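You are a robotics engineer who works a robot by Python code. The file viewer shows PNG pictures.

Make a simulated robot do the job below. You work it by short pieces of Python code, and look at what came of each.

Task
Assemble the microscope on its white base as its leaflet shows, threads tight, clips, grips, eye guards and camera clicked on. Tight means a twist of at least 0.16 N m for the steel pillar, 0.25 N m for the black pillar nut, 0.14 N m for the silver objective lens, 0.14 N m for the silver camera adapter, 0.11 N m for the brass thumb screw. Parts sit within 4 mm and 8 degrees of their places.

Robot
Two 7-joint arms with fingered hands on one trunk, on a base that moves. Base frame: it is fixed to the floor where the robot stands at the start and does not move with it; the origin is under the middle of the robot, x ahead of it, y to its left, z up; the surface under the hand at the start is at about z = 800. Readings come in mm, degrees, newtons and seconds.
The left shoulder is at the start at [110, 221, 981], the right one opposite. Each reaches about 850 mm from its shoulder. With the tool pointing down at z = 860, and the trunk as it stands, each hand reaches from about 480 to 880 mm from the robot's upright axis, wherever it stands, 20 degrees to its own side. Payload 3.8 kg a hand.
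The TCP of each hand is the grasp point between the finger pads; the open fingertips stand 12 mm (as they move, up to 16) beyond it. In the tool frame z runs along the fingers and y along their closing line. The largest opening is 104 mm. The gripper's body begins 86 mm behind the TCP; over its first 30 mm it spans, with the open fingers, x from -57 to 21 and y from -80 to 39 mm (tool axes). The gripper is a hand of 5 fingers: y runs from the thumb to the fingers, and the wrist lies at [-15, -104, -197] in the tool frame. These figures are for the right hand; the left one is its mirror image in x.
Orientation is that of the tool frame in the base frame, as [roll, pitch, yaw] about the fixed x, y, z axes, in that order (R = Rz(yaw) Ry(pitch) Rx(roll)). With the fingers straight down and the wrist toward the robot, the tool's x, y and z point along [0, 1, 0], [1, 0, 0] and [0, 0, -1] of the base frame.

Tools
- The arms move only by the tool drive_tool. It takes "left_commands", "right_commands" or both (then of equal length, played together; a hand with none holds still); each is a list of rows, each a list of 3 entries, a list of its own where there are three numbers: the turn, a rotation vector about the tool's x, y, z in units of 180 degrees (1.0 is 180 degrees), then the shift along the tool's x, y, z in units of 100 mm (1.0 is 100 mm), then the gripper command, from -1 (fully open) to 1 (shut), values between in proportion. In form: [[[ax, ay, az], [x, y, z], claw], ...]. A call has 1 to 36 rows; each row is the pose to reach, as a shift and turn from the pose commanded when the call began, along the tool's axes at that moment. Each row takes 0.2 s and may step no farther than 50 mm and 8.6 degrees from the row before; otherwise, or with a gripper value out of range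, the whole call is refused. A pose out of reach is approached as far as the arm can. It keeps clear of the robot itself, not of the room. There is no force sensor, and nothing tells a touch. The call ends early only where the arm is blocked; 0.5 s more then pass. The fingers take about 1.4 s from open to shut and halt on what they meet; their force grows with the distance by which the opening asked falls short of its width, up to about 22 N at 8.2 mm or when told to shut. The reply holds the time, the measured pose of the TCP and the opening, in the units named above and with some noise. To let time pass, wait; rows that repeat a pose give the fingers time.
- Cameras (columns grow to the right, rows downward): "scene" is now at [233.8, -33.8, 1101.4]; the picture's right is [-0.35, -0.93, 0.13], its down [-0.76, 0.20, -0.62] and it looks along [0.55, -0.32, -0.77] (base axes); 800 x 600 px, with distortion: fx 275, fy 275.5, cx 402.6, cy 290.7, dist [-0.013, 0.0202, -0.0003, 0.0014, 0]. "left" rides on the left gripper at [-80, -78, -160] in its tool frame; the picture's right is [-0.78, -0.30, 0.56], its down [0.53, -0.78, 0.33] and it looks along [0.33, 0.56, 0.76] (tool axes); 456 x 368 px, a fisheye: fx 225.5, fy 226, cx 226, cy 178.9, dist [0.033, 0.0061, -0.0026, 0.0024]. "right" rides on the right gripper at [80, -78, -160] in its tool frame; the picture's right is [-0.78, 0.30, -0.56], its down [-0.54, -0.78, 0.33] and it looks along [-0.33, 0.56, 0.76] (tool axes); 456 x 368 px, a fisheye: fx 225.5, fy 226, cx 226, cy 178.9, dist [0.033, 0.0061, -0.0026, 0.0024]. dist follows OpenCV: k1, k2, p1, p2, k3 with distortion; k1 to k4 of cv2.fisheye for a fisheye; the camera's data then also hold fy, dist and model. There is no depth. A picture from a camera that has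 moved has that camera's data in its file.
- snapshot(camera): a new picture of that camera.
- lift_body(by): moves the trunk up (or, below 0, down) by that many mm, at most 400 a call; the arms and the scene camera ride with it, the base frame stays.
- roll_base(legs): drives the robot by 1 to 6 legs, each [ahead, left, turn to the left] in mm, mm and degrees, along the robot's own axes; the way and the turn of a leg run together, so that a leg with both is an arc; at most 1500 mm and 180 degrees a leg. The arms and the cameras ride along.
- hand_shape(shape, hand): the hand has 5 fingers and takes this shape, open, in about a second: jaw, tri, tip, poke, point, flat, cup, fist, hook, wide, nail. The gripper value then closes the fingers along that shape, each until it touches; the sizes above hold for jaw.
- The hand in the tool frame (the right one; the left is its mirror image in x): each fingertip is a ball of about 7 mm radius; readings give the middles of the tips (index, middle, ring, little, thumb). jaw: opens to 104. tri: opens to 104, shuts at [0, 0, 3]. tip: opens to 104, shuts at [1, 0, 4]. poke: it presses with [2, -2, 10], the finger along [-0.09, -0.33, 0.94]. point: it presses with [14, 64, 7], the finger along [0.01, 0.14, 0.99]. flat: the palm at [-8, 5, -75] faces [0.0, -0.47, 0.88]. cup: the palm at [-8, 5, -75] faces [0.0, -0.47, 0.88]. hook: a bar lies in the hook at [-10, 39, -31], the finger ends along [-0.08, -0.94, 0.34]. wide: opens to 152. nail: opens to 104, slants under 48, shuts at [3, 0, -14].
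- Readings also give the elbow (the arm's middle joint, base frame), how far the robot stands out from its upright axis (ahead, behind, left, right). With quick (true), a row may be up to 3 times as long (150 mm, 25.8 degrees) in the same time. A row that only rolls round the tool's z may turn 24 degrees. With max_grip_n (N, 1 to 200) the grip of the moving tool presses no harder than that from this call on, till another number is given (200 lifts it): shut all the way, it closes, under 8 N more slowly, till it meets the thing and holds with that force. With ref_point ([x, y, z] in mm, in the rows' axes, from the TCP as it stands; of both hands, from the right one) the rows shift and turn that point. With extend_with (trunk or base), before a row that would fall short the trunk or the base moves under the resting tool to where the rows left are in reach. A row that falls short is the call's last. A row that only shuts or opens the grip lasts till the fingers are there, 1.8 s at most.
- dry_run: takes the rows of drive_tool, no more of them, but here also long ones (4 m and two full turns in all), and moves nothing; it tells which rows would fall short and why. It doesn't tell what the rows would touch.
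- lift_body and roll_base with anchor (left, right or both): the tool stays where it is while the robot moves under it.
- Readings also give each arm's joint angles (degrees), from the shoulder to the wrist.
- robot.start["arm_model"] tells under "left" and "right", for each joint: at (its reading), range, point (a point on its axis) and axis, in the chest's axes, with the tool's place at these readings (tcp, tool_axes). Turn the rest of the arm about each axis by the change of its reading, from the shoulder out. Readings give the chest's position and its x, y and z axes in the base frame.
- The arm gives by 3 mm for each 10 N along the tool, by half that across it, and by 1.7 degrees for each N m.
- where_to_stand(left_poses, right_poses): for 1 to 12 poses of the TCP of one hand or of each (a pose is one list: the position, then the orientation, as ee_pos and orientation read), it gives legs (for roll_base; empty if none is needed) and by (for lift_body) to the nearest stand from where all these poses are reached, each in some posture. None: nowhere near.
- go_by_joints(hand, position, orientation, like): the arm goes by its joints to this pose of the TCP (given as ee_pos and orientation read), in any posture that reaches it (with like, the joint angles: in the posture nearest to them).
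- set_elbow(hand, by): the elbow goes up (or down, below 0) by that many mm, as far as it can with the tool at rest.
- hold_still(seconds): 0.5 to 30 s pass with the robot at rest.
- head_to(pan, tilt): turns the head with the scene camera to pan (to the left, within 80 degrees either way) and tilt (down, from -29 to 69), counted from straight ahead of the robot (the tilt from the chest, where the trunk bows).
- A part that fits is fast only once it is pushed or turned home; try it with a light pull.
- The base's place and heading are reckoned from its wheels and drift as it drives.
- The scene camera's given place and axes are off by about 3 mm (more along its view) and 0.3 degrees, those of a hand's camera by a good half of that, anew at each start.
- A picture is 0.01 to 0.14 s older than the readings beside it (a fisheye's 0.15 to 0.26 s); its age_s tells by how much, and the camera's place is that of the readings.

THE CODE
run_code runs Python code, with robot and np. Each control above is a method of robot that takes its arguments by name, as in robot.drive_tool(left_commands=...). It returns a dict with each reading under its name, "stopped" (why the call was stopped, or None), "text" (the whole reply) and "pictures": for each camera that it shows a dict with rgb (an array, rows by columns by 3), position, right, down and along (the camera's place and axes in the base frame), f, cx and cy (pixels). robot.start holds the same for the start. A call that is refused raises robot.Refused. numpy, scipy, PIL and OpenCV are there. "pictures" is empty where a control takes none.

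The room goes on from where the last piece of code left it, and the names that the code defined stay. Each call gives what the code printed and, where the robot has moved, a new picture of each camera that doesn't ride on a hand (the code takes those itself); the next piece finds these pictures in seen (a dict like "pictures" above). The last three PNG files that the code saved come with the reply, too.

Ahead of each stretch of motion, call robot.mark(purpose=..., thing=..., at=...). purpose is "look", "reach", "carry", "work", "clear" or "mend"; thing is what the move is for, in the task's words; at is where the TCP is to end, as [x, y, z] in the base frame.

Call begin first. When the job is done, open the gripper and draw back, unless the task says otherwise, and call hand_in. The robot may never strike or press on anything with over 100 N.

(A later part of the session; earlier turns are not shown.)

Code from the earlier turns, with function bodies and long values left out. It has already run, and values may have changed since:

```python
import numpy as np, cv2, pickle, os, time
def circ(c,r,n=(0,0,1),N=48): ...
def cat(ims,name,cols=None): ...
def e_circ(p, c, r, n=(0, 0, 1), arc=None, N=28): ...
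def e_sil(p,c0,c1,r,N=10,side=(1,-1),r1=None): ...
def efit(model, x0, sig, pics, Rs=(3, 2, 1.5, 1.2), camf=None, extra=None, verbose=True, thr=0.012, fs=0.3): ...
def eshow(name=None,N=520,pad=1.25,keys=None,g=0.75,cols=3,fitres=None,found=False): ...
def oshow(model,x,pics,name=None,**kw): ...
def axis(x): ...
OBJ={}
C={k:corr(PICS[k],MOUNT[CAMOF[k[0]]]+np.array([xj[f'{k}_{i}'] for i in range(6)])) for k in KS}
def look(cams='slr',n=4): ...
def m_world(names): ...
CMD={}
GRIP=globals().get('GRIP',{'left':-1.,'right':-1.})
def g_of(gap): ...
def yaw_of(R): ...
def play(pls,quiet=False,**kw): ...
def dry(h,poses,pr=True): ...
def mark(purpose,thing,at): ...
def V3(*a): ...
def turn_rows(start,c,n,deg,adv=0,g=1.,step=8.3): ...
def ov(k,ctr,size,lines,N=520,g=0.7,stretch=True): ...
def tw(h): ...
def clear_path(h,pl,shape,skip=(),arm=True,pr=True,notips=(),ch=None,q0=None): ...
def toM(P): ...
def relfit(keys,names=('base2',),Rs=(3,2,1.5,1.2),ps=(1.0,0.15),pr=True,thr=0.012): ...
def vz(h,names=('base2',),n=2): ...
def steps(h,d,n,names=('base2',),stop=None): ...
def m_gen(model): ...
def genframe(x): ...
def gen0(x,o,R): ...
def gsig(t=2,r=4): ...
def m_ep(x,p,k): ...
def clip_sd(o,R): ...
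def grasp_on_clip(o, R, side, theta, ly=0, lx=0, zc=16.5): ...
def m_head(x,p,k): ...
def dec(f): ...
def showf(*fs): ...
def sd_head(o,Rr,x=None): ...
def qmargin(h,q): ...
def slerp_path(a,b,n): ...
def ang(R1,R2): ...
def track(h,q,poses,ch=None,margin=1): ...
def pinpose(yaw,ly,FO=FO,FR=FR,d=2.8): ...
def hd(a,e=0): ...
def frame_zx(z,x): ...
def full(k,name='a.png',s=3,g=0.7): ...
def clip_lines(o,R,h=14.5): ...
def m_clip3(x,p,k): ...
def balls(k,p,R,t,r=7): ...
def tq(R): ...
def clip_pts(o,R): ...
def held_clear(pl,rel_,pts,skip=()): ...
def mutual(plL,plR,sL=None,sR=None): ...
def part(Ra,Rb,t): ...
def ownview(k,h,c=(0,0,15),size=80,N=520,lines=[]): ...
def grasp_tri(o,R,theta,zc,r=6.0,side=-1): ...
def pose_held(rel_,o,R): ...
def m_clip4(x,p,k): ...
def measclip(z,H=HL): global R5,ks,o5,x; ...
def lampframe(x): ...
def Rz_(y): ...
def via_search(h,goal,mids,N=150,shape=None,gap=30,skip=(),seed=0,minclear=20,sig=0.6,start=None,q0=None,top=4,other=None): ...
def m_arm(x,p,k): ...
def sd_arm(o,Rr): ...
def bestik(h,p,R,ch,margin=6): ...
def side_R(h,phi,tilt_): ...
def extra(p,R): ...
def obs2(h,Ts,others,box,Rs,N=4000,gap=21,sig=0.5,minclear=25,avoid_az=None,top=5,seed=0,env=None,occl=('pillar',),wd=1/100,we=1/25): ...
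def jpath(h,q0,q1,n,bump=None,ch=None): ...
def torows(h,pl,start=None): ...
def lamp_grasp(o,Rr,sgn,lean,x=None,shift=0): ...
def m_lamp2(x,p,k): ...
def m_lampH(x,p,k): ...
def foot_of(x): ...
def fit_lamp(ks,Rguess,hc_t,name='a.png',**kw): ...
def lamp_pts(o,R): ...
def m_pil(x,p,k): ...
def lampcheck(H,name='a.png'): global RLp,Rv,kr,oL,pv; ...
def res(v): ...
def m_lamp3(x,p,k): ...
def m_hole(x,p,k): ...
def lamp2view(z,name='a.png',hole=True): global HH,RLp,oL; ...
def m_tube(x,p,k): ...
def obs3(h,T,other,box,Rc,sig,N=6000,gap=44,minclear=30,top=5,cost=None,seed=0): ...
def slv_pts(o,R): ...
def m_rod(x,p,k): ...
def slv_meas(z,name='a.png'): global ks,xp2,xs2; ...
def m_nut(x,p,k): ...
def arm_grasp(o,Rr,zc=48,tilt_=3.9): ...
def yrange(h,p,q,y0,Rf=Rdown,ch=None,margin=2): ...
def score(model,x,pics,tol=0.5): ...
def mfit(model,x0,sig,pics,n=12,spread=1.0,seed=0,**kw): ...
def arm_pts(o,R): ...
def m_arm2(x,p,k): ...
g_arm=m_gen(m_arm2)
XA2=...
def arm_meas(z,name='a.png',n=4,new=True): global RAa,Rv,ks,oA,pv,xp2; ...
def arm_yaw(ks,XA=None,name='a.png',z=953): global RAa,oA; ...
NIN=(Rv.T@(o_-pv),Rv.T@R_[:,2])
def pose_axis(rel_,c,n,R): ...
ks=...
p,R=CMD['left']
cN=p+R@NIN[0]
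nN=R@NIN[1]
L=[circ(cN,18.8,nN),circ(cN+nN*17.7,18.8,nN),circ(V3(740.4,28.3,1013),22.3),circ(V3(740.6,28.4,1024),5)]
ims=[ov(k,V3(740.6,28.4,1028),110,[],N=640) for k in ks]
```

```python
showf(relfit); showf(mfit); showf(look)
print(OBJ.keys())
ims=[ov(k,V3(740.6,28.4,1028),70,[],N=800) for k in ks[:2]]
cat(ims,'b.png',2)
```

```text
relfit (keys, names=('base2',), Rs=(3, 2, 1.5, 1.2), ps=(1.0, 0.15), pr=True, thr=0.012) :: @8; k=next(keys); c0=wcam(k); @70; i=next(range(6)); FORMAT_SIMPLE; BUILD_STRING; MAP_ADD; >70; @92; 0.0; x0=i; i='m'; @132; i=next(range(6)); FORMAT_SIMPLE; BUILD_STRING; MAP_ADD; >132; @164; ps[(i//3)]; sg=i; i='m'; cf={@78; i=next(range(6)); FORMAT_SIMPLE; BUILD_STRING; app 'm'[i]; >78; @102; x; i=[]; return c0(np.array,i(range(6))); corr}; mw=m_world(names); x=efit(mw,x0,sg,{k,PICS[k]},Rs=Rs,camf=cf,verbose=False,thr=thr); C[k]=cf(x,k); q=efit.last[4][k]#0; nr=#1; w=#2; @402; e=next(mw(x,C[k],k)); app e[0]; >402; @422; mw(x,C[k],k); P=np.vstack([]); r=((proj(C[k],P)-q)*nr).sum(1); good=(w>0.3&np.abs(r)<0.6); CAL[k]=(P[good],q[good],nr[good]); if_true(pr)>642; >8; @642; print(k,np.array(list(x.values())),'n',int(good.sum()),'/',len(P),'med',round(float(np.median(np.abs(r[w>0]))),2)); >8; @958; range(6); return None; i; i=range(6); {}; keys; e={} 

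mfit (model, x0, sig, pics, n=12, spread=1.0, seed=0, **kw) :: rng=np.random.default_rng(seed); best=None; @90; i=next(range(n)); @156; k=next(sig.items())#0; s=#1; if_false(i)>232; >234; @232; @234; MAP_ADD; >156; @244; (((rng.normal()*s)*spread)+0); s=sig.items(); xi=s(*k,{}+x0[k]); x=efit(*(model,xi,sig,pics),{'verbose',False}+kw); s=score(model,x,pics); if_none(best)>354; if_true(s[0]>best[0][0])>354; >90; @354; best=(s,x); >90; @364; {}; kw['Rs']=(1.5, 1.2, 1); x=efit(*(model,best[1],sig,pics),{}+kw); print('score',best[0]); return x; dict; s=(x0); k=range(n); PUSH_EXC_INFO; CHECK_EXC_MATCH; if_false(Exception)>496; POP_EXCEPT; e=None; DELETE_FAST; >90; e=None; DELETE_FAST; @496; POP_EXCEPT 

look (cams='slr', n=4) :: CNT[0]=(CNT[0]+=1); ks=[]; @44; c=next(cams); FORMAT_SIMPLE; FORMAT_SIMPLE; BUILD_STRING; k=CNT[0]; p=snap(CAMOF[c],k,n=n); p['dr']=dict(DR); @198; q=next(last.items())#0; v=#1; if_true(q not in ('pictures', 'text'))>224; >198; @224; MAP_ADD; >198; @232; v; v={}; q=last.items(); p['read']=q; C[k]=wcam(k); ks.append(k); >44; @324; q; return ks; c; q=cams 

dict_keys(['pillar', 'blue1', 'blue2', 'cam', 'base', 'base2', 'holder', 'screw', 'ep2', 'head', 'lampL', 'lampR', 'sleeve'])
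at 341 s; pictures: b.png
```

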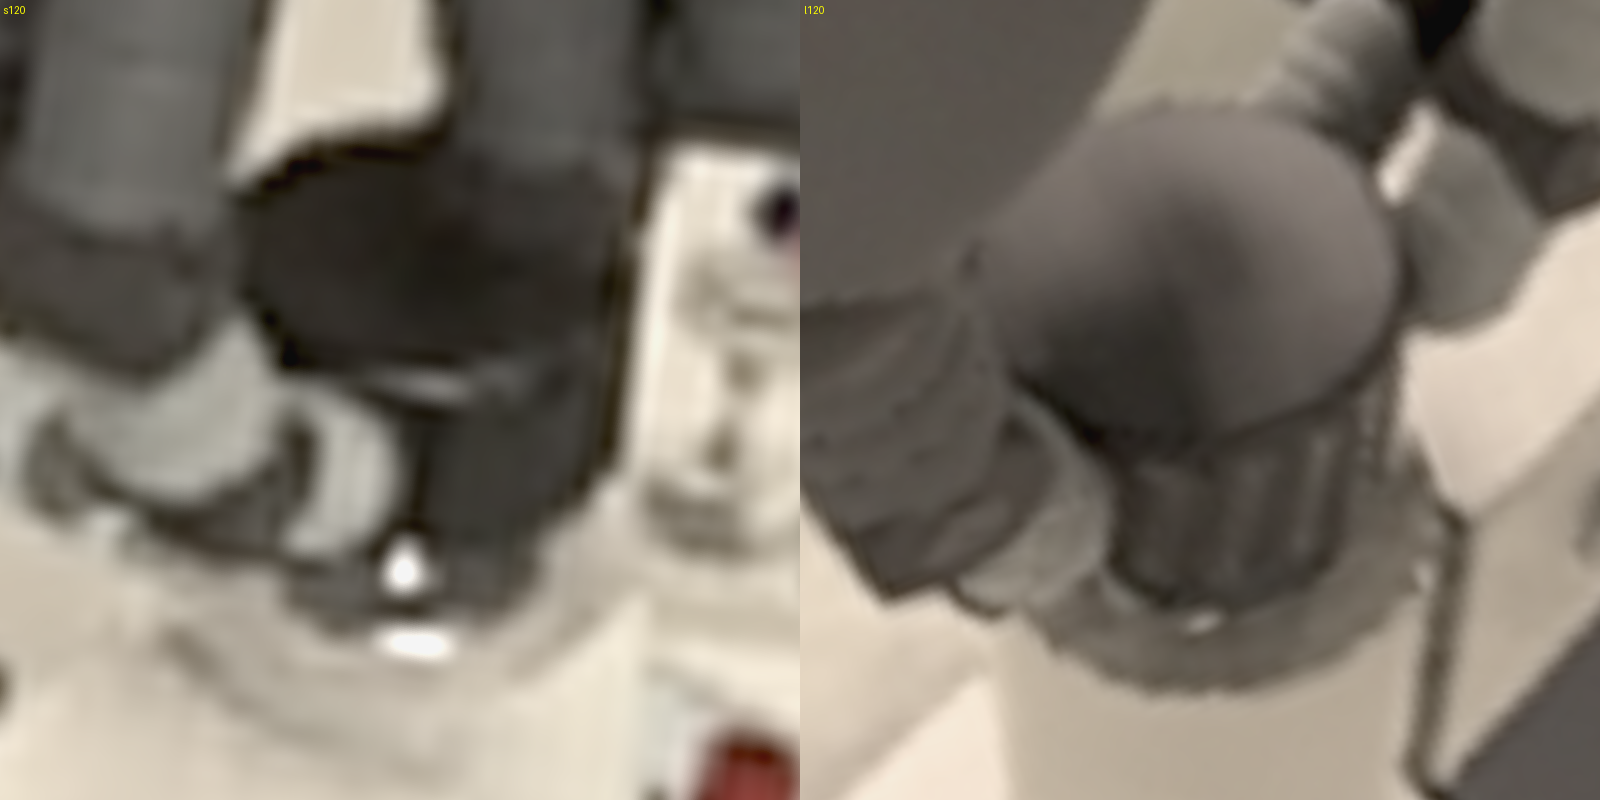

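```python
def m_boss(x,p,k):
    c=V3(740.4,28.3,952.8); E=[]
    return E
def m_nb(x,p,k):
    n=axis(x); c=V3(x['x'],x['y'],x['z']); r=x['r']; h=x['h']
    B=V3(740.4,28.3,952.8)
    if k[0]=='l':
        E=[e_circ(p,c+n*h,x['rt'],n,arc=(-30,100),N=28), e_circ(p,c+n*h,x['rt'],n,arc=(170,225),N=14),
           e_sil(p,B+V3(0,0,3),B+V3(0,0,48),22.3,N=8), e_circ(p,B+V3(0,0,x['hb']),22.3,(0,0,1),arc=(-45,60),N=24), e_circ(p,B,22.3,(0,0,1),arc=(-55,55),N=24)]
    else:
        E=[e_circ(p,c+n*h,x['rt'],n,arc=(180,240),N=14), e_sil(p,c+n*1,c+n*(h-2),r,N=6,side=(1,)), e_circ(p,c,r,n,arc=(45,80),N=8),
           e_circ(p,B+V3(0,0,x['hb']),x['rb'],(0,0,1),arc=(-70,70),N=24)]
    return E
x0=dict(x=739.3,y=26.7,z=1027.2,tx=0,ty=0,r=18.8,rt=18.3,h=17.7,hb=60.2,rb=11.5)
pics={k:C[k] for k in ks[:2]}
oshow(m_nb,x0,pics,'a.png',N=700)
```

```text
at 341 s; pictures: a.png
```

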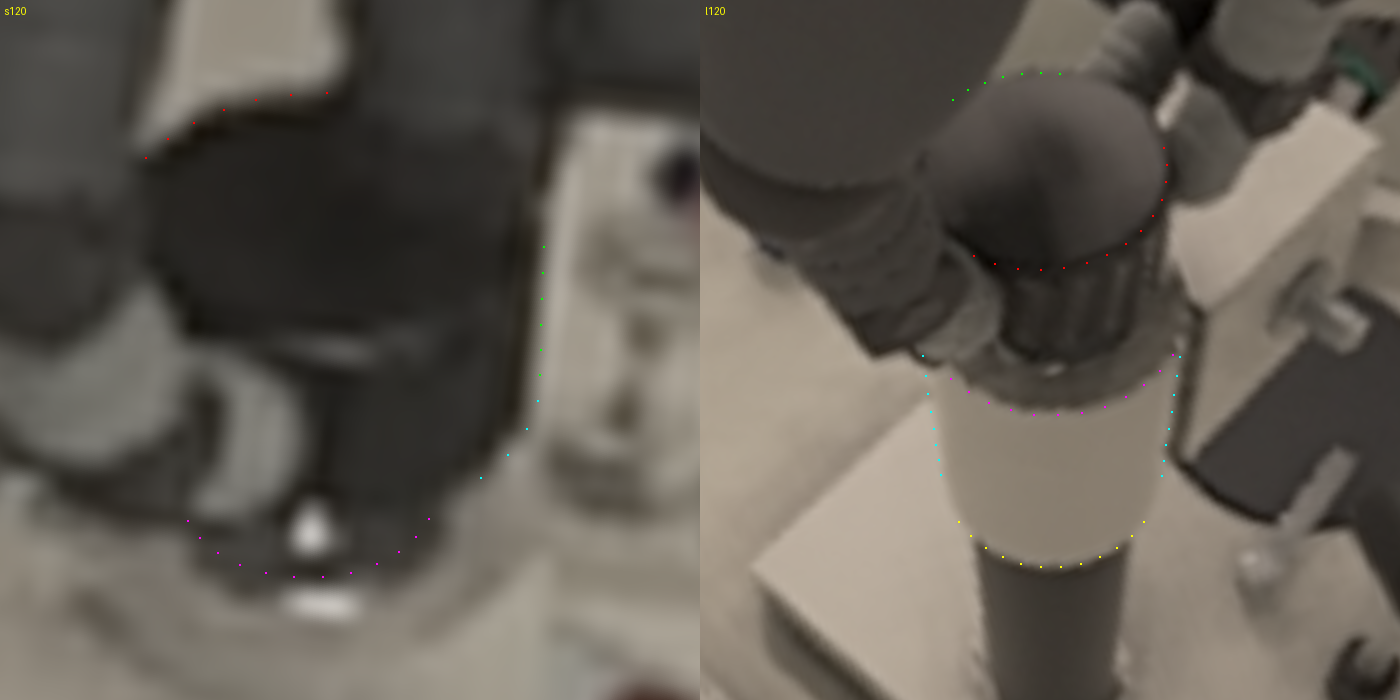

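```python
def camf_l(x,k):
    if k[0]!='l': return C[k]
    c=dict(C[k]); c['position']=c['position']+V3(x['cx'],x['cy'],x['cz']); return c
x0.update(rb=12.5,cx=0,cy=0,cz=0)
x=efit(m_nb,x0,dict(x=2,y=2,z=2,tx=1,ty=1,rt=0.5,r=0.2,hb=0.5,rb=1,cx=1,cy=1,cz=1),pics,Rs=(2,1.5,1.2),camf=camf_l)
eshow('a.png',N=700)
```

```text
x=739.56±0.29 y=26.53±0.28 z=1028.21±0.30 tx=-0.04±0.71 ty=-0.50±0.78 r=18.69±0.18 rt=17.84±0.20 hb=60.70±0.32 rb=13.74±0.34 cx=0.38±0.32 cy=-0.46±0.10 cz=-0.19±0.70
   {'s120': (29, 29, 0.12), 'l120': (56, 61, 0.13)}
at 341 s; pictures: a.png
```

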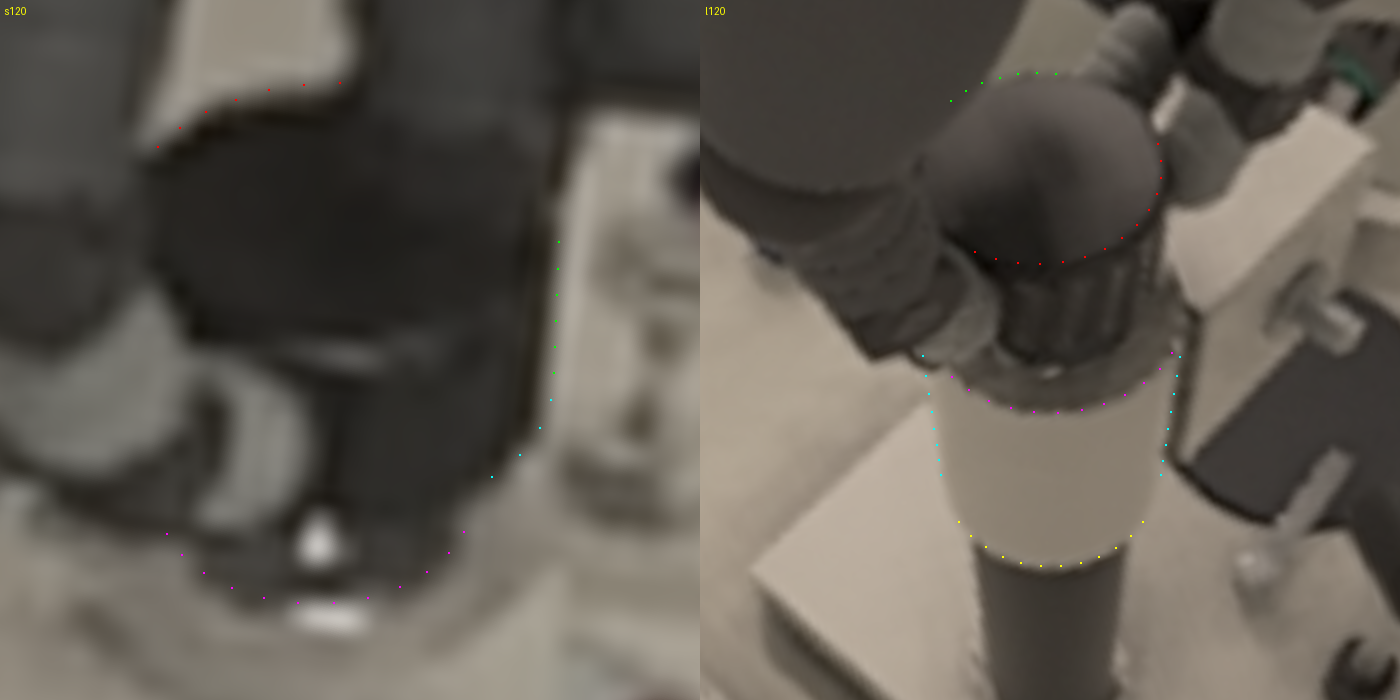

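```python
p,R=CMD['left']
play({'left':[(p+V3(0.8,1.3,-1),R,1.0),(p+V3(0.8,1.3,-3),R,1.0)]})
def nutfit(xp,name='a.png'):
    global ks,pics
    ks=look('sl'); relfit(ks[:1],names=('base2','sleeve','cam','blue1'))
    pics={k:C[k] for k in ks}
    x=efit(m_nb,dict(xp,cx=0,cy=0,cz=0),dict(x=2,y=2,z=2,tx=0.7,ty=0.7,cx=1,cy=1,cz=0.7),pics,Rs=(2,1.5,1.2),camf=camf_l)
    eshow(name,N=700); return x
xn=nutfit(dict(x,x=740.3,y=27.9,z=1025.2))
```

```text
l t 341.7 p [ 742.02   30.88 1039.29] z [-0.058, 0.026, -0.998] yaw 129.6 err [-0.74 -0.38 -0.69] [-0.25  0.34 -0.29] gap 29.5 q [112, 34, -124, 76, -50, 109, 26] elb [712, 235, 1319]
s121 [-0.1   0.71 -0.33  0.07  0.    0.05] n 172 / 210 med 0.15
x=740.54±0.26 y=29.02±0.23 z=1025.86±0.25 tx=-0.28±0.46 ty=-0.35±0.60 cx=-1.37±0.31 cy=-0.85±0.16 cz=0.34±0.59
   {'s121': (29, 29, 0.21), 'l121': (44, 61, 0.23)}
at 342 s; pictures: scene, a.png
```

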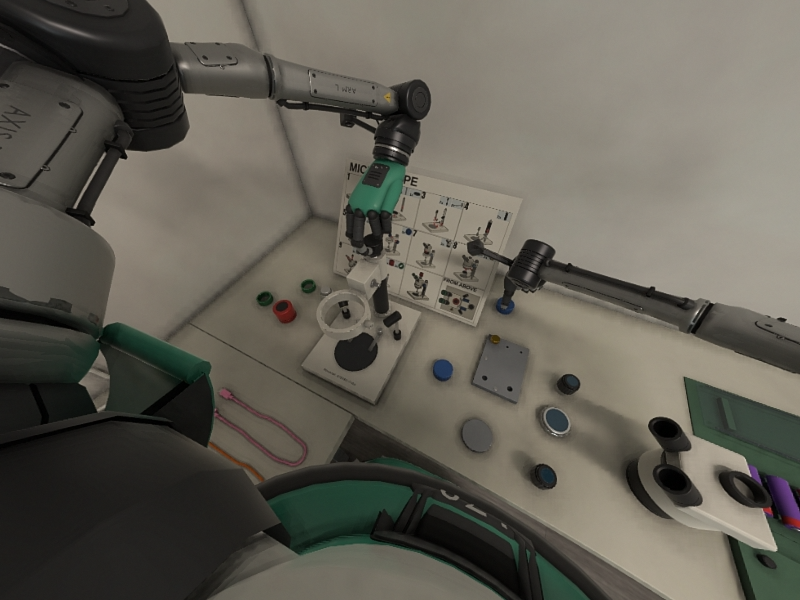

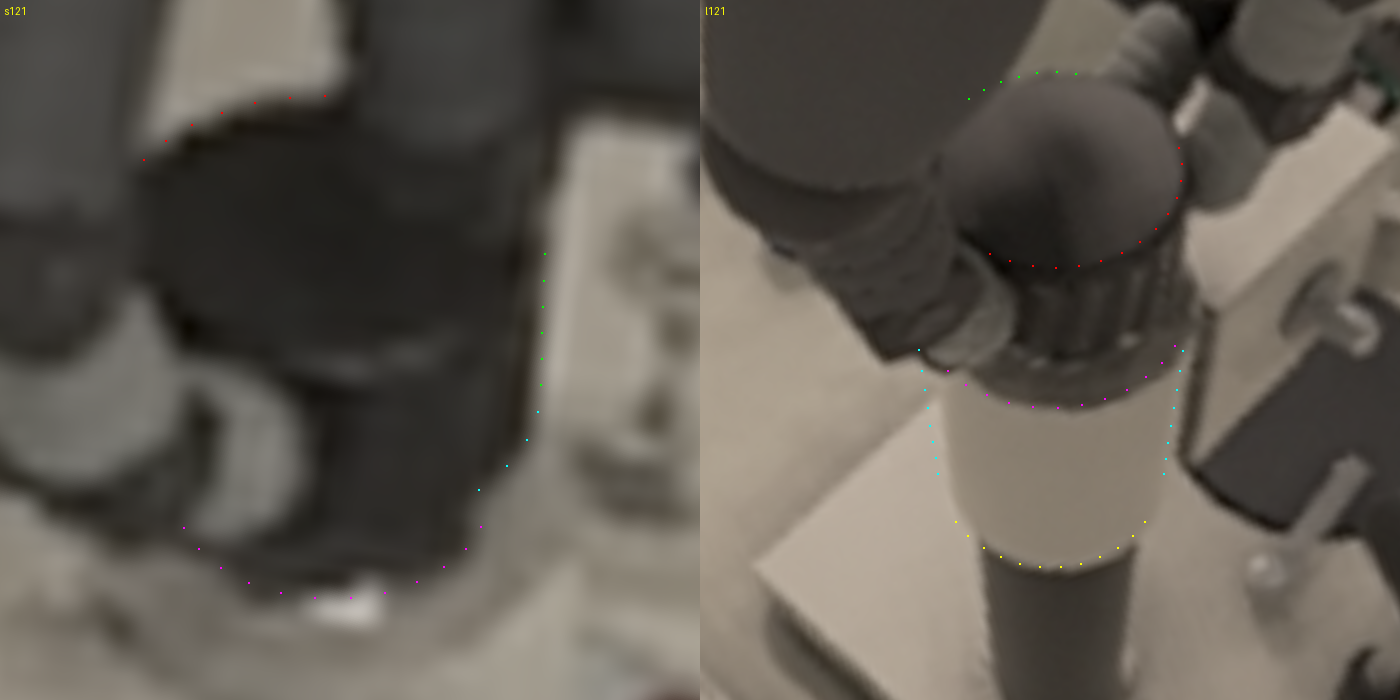

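```python
sgn=dict(x=1.5,y=1.5,z=1.5,tx=0.7,ty=0.7,cx=1,cy=1.5,cz=0.7)
xn=mfit(m_nb,dict(x,x=740.3,y=27.9,z=1025.2,cx=0,cy=-1.5,cz=0),sgn,pics,n=10,spread=0.7,Rs=(3,2,1.2),camf=camf_l)
eshow('a.png',N=700)
```

```text
x=740.14±0.25 y=29.24±0.22 z=1026.15±0.23 tx=-1.49±0.47 ty=-0.84±0.62 cx=-1.58±0.27 cy=-2.58±0.10 cz=0.88±0.53
   {'s121': (29, 29, 0.16), 'l121': (56, 61, 0.22)}
score (30, 90)
at 342 s; pictures: a.png
```

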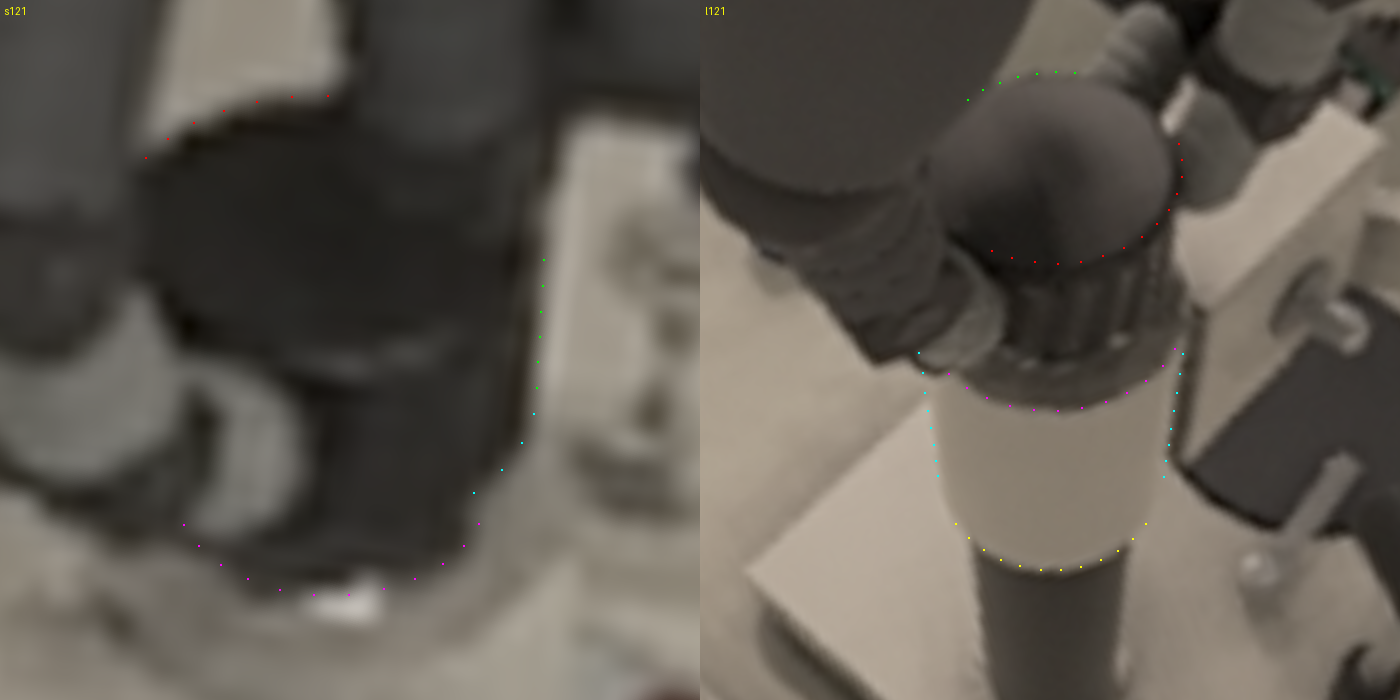

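```python
c0=dict(C['l120']); c0['position']=c0['position']+V3(x['cx'],x['cy'],x['cz'])
def Rc(c): return np.stack([c['right'],c['down'],c['along']],1)
NC=(Rc(c0).T@(V3(x['x'],x['y'],x['z'])-c0['position']), Rc(c0).T@axis(x))
xN0=dict(x)
def nut_from(xx,kl):
    c=camf_l(xx,kl); cc=c['position']+Rc(c)@NC[0]; n=Rc(c)@NC[1]
    return dict(xx,x=cc[0],y=cc[1],z=cc[2],tx=np.degrees(np.arctan2(n[0],n[2])),ty=np.degrees(np.arctan2(n[1],n[2])))
def nutfit2(name='a.png',new=True):
    global ks,pics
    if new:
        ks=look('sl'); relfit(ks[:1],names=('base2','sleeve','cam','blue1'))
    pics={k:C[k] for k in ks}
    m=lambda xx,p,k: m_nb(nut_from(xx,ks[1]),p,k)
    xx=mfit(m,dict(xN0,cx=0,cy=0,cz=0),dict(cx=1.5,cy=1.5,cz=1.2),pics,n=8,spread=0.8,Rs=(3,2,1.2),camf=camf_l)
    eshow(name,N=700); q=nut_from(xx,ks[1]); print('nut',np.round([q[i] for i in ('x','y','z','tx','ty')],2)); return q
q=nutfit2(new=False)
```

```text
cx=-1.04±0.12 cy=-2.54±0.10 cz=1.91±0.20
   {'s121': (29, 29, 0.27), 'l121': (57, 61, 0.12)}
score (23, 90)
nut [ 740.21   27.62 1026.78   -0.1    -0.55]
at 342 s; pictures: a.png
```

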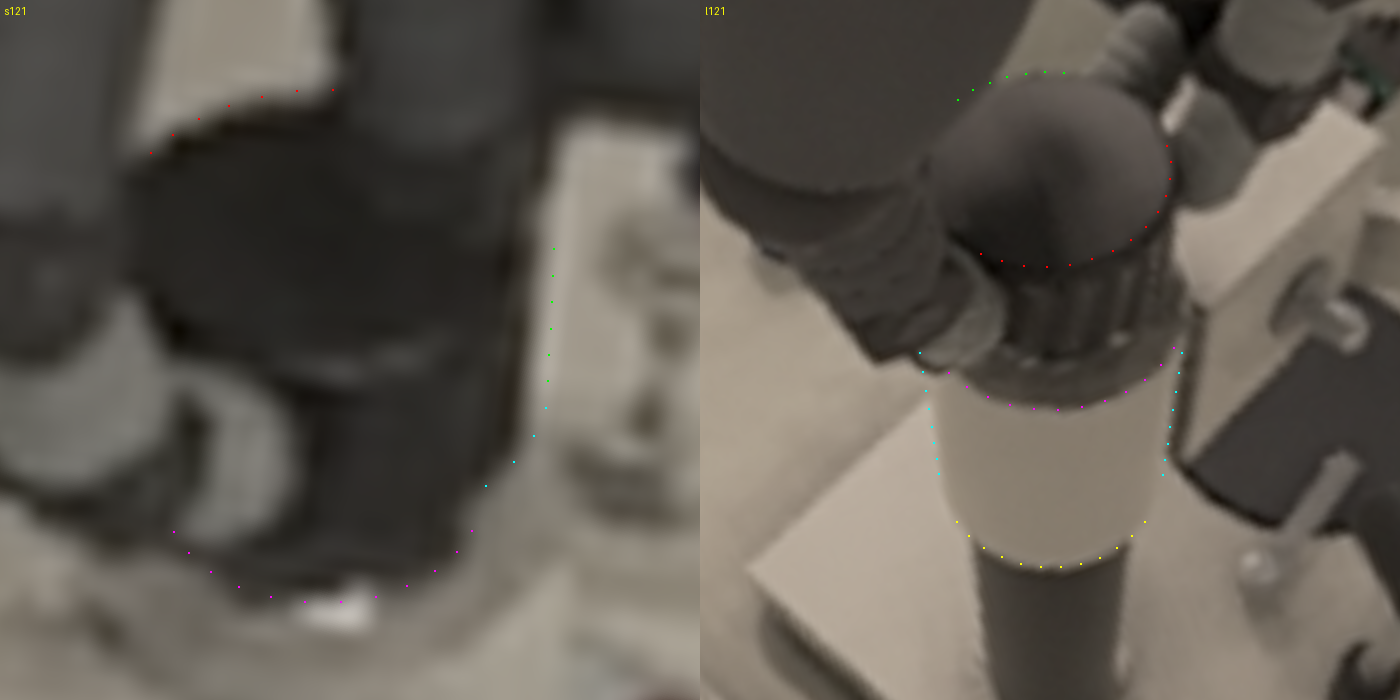

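```python
showf(m_arm); print(XA2); showf(m_world); print(OBJ['sleeve'])
xa=gen0(XA2,V3(740.4,28.3,952.8),Rz_(133.6))
oshow(g_arm,xa,{k:C[k] for k in ['s120','s121']},'a.png',N=800)
```

```text
m_arm (x, p, k) :: o=frame(x)#0; Rr=#1; a=Rr.T#0; b=#1; n=#2; F={return (o+(Rr@V3(u,v,w)))}; on={return x.get((s+k),x.get((s+k[0]),x.get(s,d)))}; c=(Rr.T@(p['position']-o)); E=[]; vis={P=e#0; T=#1; L=((P-o)@Rr); m=f(L); if_false(m.all())>88; return (P,T); @88; return (P[m],T[m])}; H=x['H']; if_false(on('btop'))>558; t=np.radians(np.linspace(75,285,16))[(:,None)]; E.append(((F(0,0,H)+(x['ro']*((np.cos(t)*a)+(np.sin(t)*b)))),((-np.sin(t)*a)+(np.cos(t)*b)))); @558; if_false(on('bore'))>660; E.append(e_circ(p,F(0,0,H),x['ri'],n,N=16)); @660; if_false(on('bsil'))>800; E.append(e_sil(p,F(0,0,4),F(0,0,(H-4)),x['ro'],N=8,side=on('bside',(1, -1)))); @800; if_false(on('bbot',0))>918; E.append(e_circ(p,F(0,0,0),x['ro'],n,arc=on('bbarc',(-50, 50)),N=16)); @918; if_false(on('rtop'))>1358; @964; r=next((x['Ro'],x['Ri'])); app 22; CALL_INTRINSIC_1; t=np.radians(np.linspace(*[]+on('rarc',(-130, 130))))[(:,None)]; E.append(((F(x['D'],0,x['Hr'])+(r*((np.cos(t)*a)+(np.sin(t)*b)))),((-np.sin(t)*a)+(np.cos(t)*b)))); >964; @1354; (x['Ro'],x['Ri']); @1358; if_false(on('rbot',0))>1482; E.append(e_circ(p,F(x['D'],0,0),x['Ro'],n,arc=on('rbarc',(-45, 45)),N=20)); @1482; if_false(on('blk'))>1802; hb=x['hb']; bw=x['bw']; @1544; s=next(on('blkside',(1, -1))); E.append(e_line(F((x['u1']+3),(s*bw),hb),F(x['u2'],(s*bw),hb),8)); >1544; @1672; on('blkside',(1, -1)); if_false(on('blkend'))>1802; E.append(e_line(F(x['u2'],-bw,hb),F(x['u2'],bw,hb),8)); @1802; @1820; s=next(on('shaft',())); E.append(e_sil(p,F(x['su'],(s*(x['sl']-8)),x['sz']),F(x['su'],(s*(x['sl']-1.5)),x['sz']),x['sr'],N=4)); E.append(e_circ(p,F(x['su'],(s*x['sl']),x['sz']),(x['sr']*0.8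),b,arc=(-30, 30),N=4)); >1820; @2090; on('shaft',()); return E 

{'x': np.float64(514.3881925282749), 'y': np.float64(-327.87305224559617), 'z': np.float64(797.3087870878483), 'yaw': np.float64(-124.80630379446102), 'H': np.float64(60.20121301043978), 'ro': np.float64(22.278310045475028), 'ri': np.float64(13.830868548839453), 'D': np.float64(119.63716166585088), 'Ro': np.float64(47.17080488748814), 'Ri': np.float64(38.20689010904555), 'Hr': np.float64(24.37165736609526), 'u1': 20, 'u2': np.float64(70.73143043922322), 'bw': np.float64(20.084113652523477), 'hb': np.float64(53.25773357208578), 'su': np.float64(48.94052682916984), 'sz': np.float64(31.804402302932157), 'sl': np.float64(32.901951730250666), 'sr': 3, 'tx': 0, 'ty': 0, 'bsides': (1,), 'rbots': 1, 'rarcr': (-150, 150), 'shaftr': (), 'shaftr57': (1, -1), 'bbot': 0, 'rtopr59': 0, 'bsils': 1, 'shaft': (), 'shafts': (), 'rarcs': (-130, 130), 'bsider': (-1,), 'blksider': (-1,), 'blkendr': 0, 'btops': 0, 'bores': 0, 'bnears': 1, 'blksides': (1, -1), 'blkends': 0, 'verts': (1,), 'bblines': (1,), 'vertr': (-1,)}
m_world (names) :: model={E=[]; @12; n=next(names); E=(E+=OBJ[n][0](OBJ[n][1],p,k)); >12; @84; names; return E}; return model 

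(<function m_rod at 0x7f5cb73e5940>, {'x': 740.2, 'y': 28.2, 'z': 831.5, 'r': 17.5, 'h': 119, 'tx': 0.1, 'ty': 0, 'rng': (10, 110)}, None, None)
at 342 s; pictures: a.png
```

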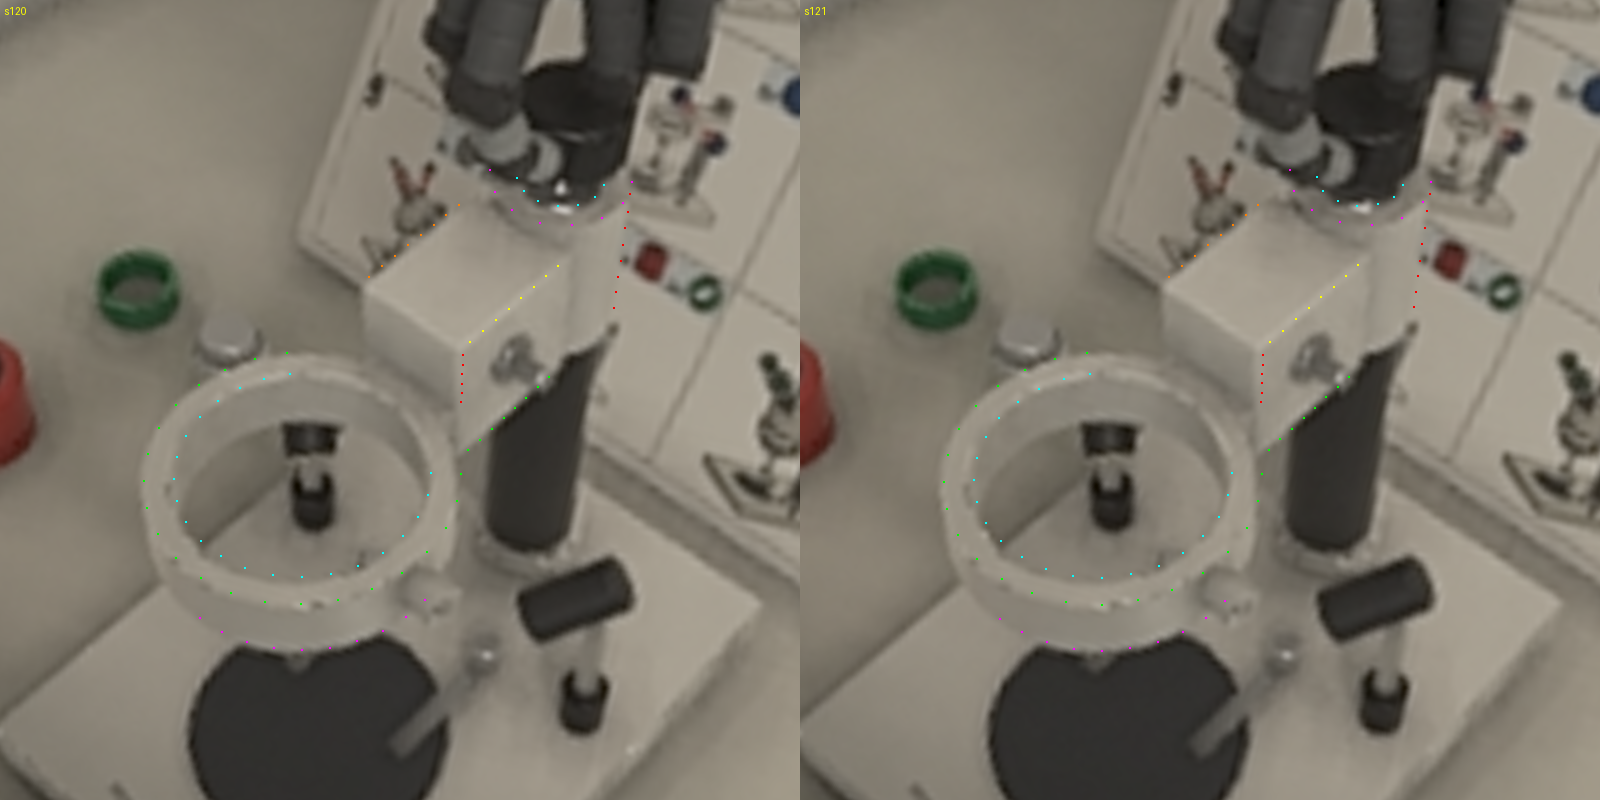

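```python
p,R=CMD['left']
play({'left':[(p+V3(0,0,-2),R,1.0),(p+V3(0,0,-4),R,1.0)]})
q=nutfit2(); tw('left')
```

```text
l t 342.6 p [ 743.42   31.59 1034.79] z [-0.057, 0.028, -0.998] yaw 129.4 err [ 0.65  0.33 -1.19] [-0.19  0.27 -0.49] gap 29.5 q [112, 34, -124, 76, -50, 108, 26] elb [709, 234, 1318]
s122 [ 0.03  0.44  0.05  0.05 -0.01  0.03] n 173 / 210 med 0.13
cx=0.47±0.12 cy=-1.54±0.10 cz=0.03±0.20
   {'s122': (29, 29, 0.18), 'l122': (55, 61, 0.17)}
score (43, 90)
nut [ 740.72   28.39 1021.29   -0.14   -0.42]
   lag deg [-0.51 -0.38 -0.41] pos [-0.6   0.6  -0.85] gap 29.5 tips [ -9.1  20.    4.1   9.2  22.2   3.7   0.1 -23.5   2.7]
at 343 s; pictures: scene, a.png
```

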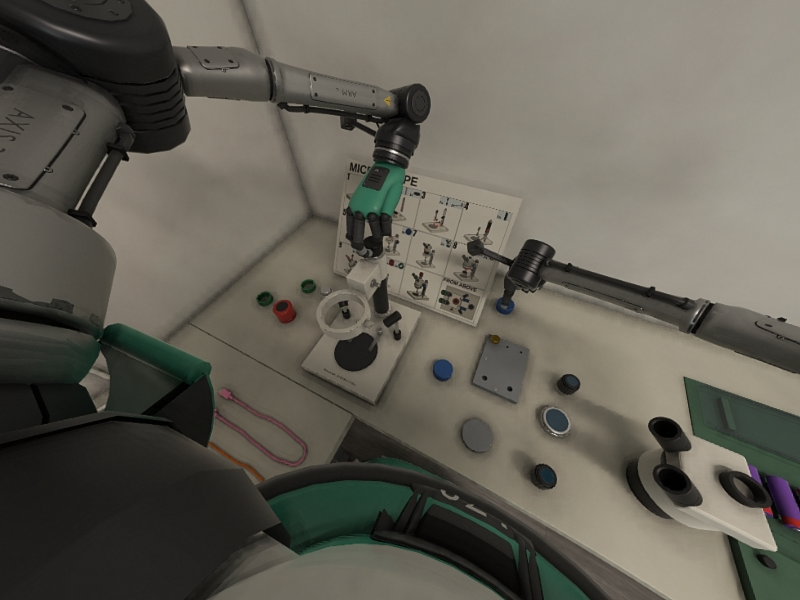

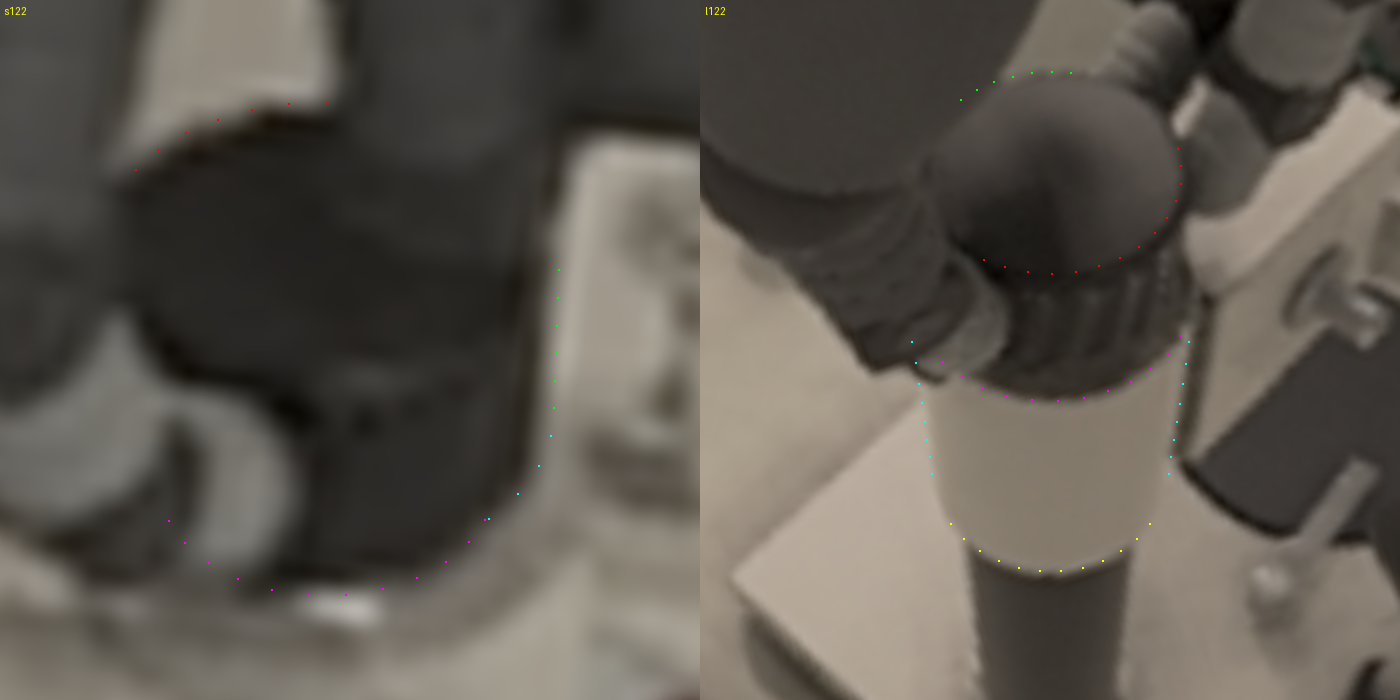

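```python
p,R=CMD['left']
play({'left':[(p+V3(0,0,-3),R,1.0)]})
q=nutfit2(); tw('left')
```

```text
l t 343.1 p [ 742.12   30.78 1032.99] z [-0.055, 0.025, -0.998] yaw 129.5 err [-0.64 -0.48  0.01] [-0.34  0.14 -0.38] gap 29.6 q [111, 34, -124, 76, -50, 108, 26] elb [713, 236, 1317]
s123 [-0.26  0.62 -0.05  0.07  0.01  0.05] n 177 / 210 med 0.14
cx=0.17±0.12 cy=-2.41±0.10 cz=-0.05±0.21
   {'s123': (27, 29, 0.22), 'l123': (55, 61, 0.26)}
score (28, 90)
nut [ 740.55   28.09 1019.02   -0.28   -0.47]
   lag deg [-0.4  -0.44 -0.38] pos [-0.19  0.2  -0.66] gap 29.6 tips [ -9.1  20.    4.1   9.2  22.2   3.7   0.1 -23.5   2.7]
at 343 s; pictures: scene, a.png
```

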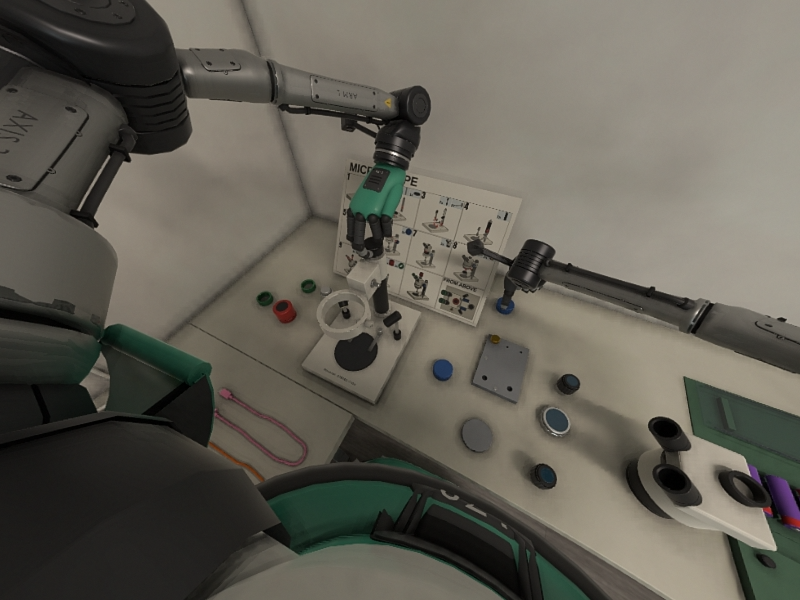

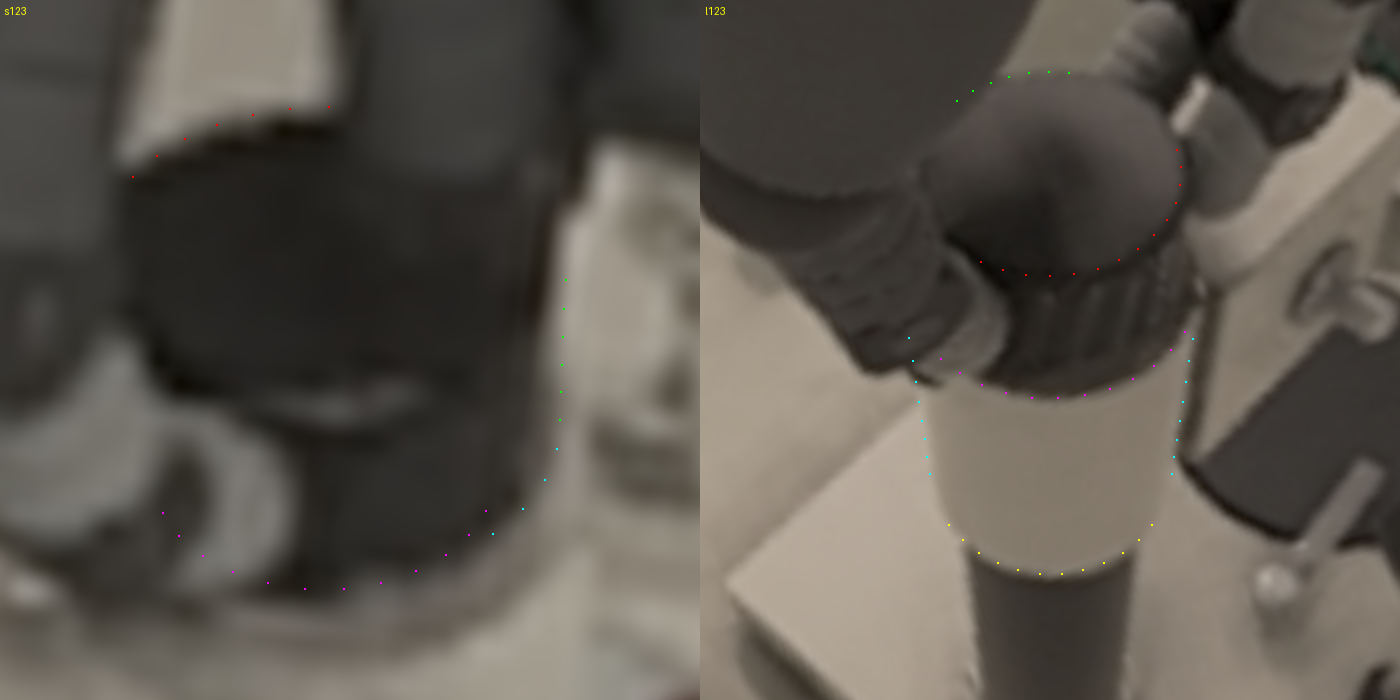

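```python
mark('work','pillar nut',CMD['left'][0]+V3(0,0,-6))
p,R=CMD['left']
play({'left':[(p+V3(0,0,-2),R,1.0)]})
q=nutfit2(); tw('left')
```

```text
l t 343.6 p [ 741.92   30.68 1032.59] z [-0.056, 0.026, -0.998] yaw 129.7 err [-0.84 -0.58  1.61] [-0.26  0.2  -0.19] gap 30.4 q [111, 34, -124, 76, -50, 108, 26] elb [713, 236, 1317]
s124 [-0.26  0.65  0.08  0.08  0.01  0.04] n 177 / 210 med 0.12
cx=0.39±0.13 cy=-2.52±0.10 cz=0.54±0.23
   {'s124': (28, 29, 0.3), 'l124': (55, 61, 0.22)}
score (27, 90)
nut [ 740.56   27.82 1019.12   -0.32   -0.42]
   lag deg [-0.21 -0.39 -0.27] pos [-0.38  0.11  0.75] gap 30.4 tips [ -8.2  19.9   3.8   8.4  22.3   3.6   0.1 -23.5   2.7]
at 344 s; pictures: scene, a.png
```

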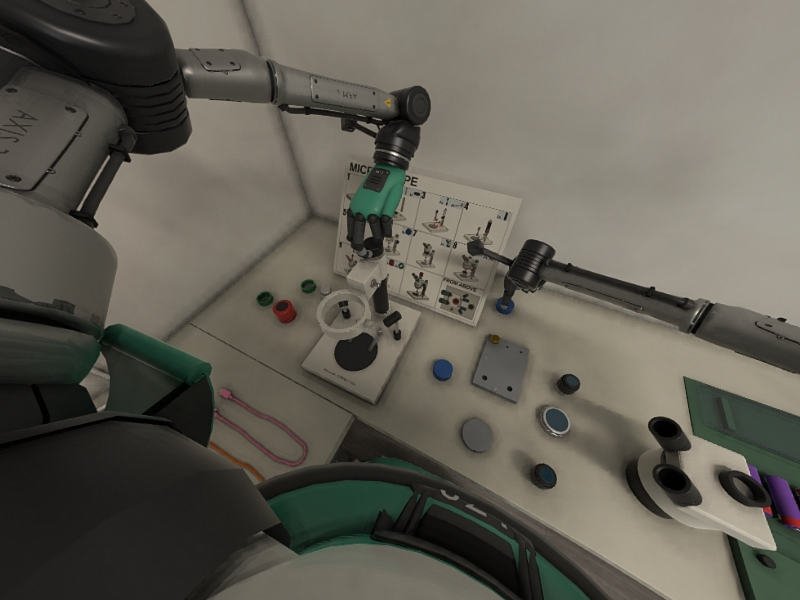

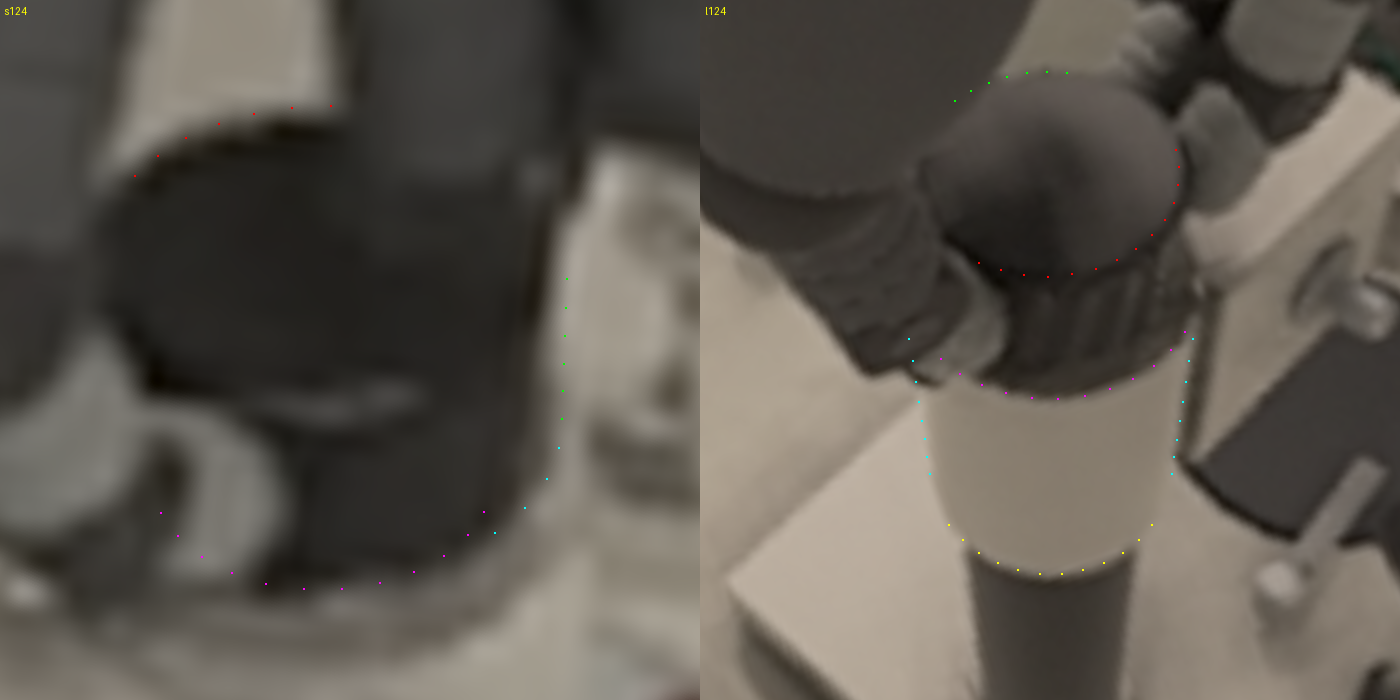

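```python
showf(clear_path); showf(dry); showf(mutual)
NX=V3(740.6,28.3,1019)
pl=turn_rows(CMD['left'],NX,(0,0,-1),170,adv=0.7)
print(len(pl),yaw_of(pl[-1][1]),pl[-1][0])
print(clear_path('left',pl)); print(dry('left',pl))
```

```text
clear_path (h, pl, shape, skip=(), arm=True, pr=True, notips=(), ch=None, q0=None) :: if_not_none(q0)>62; >64; @62; @64; q=last[(h+'_joint angles')](q0,float); worst={}; emax=0; @114; i=next(enumerate(pl))#0; p=#1#0; R=#1; g=#2; if_false(arm)>288; if_not_none(ch)>188; >192; @188; @192; if_true(ch)>240; ch; @240; app chest_of(last); app q; CALL_INTRINSIC_1; q=[h](*w2o(p,R)+(p,R),{'margin',0})#0; e=#1; emax=max(emax,e); @288; if_false(arm)>354; >356; @354; @356; @368; d=next(h(p,R,shape,max(0,(52*(1-g))),skip,q,None,ch=ch,top=6,notips=notips))#0; nm=#1; part=#2; if_true(nm not in worst)>422; if_true(d<worst[nm][0])>422; >368; @422; worst[nm]=(d,nm,part,i); >368; @444; h(p,R,shape,max(0,(52*(1-g))),skip,q,None,ch=ch,top=6,notips=notips); >114; @452; clear; o=sorted(worst.values())[:5]; if_false(pr)>598; print(h,'clear',o,'ik',round(emax,1),'rows',len(pl)); @598; return o 

dry (h, poses, pr=True) :: @16; q=next(poses); app (np.array(q[0],float),q[1],GRIP[h]); >16; @110; poses; pl=[]; if_false(len(pl)>36)>320; @294; i=next(np.linspace(0,(len(pl)-1),36).round().astype(int)); app pl[i]; >294; @312; np.linspace(0,(len(pl)-1),36).round().astype(int); pl=[]; @320; t=robot.dry_run(*(),{}+{(h+'_commands'),torows(h,pl)})['text']; t={@10; l=next(.0); if_true('fingertips' not in l)>32; >10; @32; YIELD_VALUE; l; >10; @44; .0; return None; CALL_INTRINSIC_1}(t.split('\n')()); if_false(pr)>516; print(h,'dry:',t); @516; return t; '\n'.join 

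mutual (plL, plR, sL=None, sR=None) :: n=max(len(plL),len(plR)); ch=chest_of(last); @114; h=next(CMD); MAP_ADD; >114; @186; np.array(last[(h+'_joint angles')]); qs=h; h=CMD; w=(1000000000.0,); @220; i=next(range(n)); S={}; @248; h=next((('left',plL,sL),('right',plR,sR)))#0; pl=#1; s=#2; p=pl[min(i,(len(pl)-1))]#0; R=#1; g=#2; app ch; app qs[h]; CALL_INTRINSIC_1; qs[h]=ik(*[h]+w2o(p,R),{'margin',0})#0; e=#1; if_true(s)>436; s; @436; S[h]=wspheres(h,p,R,SHAPE[h],max(0,(52*(1-g))),q=qs[h]); >248; @490; (('left',plL,sL),('right',plR,sR)); d=((np.linalg.norm((S['left'][(:,None,:3)]-S['right'][(None,:,:3)]),axis=2)-S['left'][(:,3,None)])-S['right'][(None,:,3)]); if_true(d.min()<w[0])>718; >220; @718; w=(round(float(d.min()),1),i,np.unravel_index(d.argmin(),d.shape)); >220; @888; range(n); print('mutual',w); return None; h; h={} 

23 -40.074649748912776 [ 738.98   25.01 1030.28]
Traceback (most recent call last):
  File "code221", line 5, in <module>
    print(clear_path('left',pl)); print(dry('left',pl))
          ~~~~~~~~~~^^^^^^^^^^^
TypeError: clear_path() missing 1 required positional argument: 'shape'
at 344 s; pictures: none, as the robot has not moved
```

```python
pl=[(p,R,1.0) for p,R,g in pl]
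plc=[(p,R,g_of(30)) for p,R,g in pl]
clear_path('left',plc,'tri'); dry('left',pl); mutual(plc,[CMD['right']+(GRIP['right'],)])
```

```text
left clear [(6.7, 'arm', 'tipT', 19), (10.6, 'pillar', 'tipT', 20), (68.6, 'sleeve', 'tipT', 20), (116.0, 'lampL', 'tipI', 3), (116.8, 'lampR', 'tipT', 17)] ik 0.0 rows 23
left dry: every row is in reach
mutual (125.8, 9, (np.int64(16), np.int64(95)))
at 344 s; pictures: scene
```

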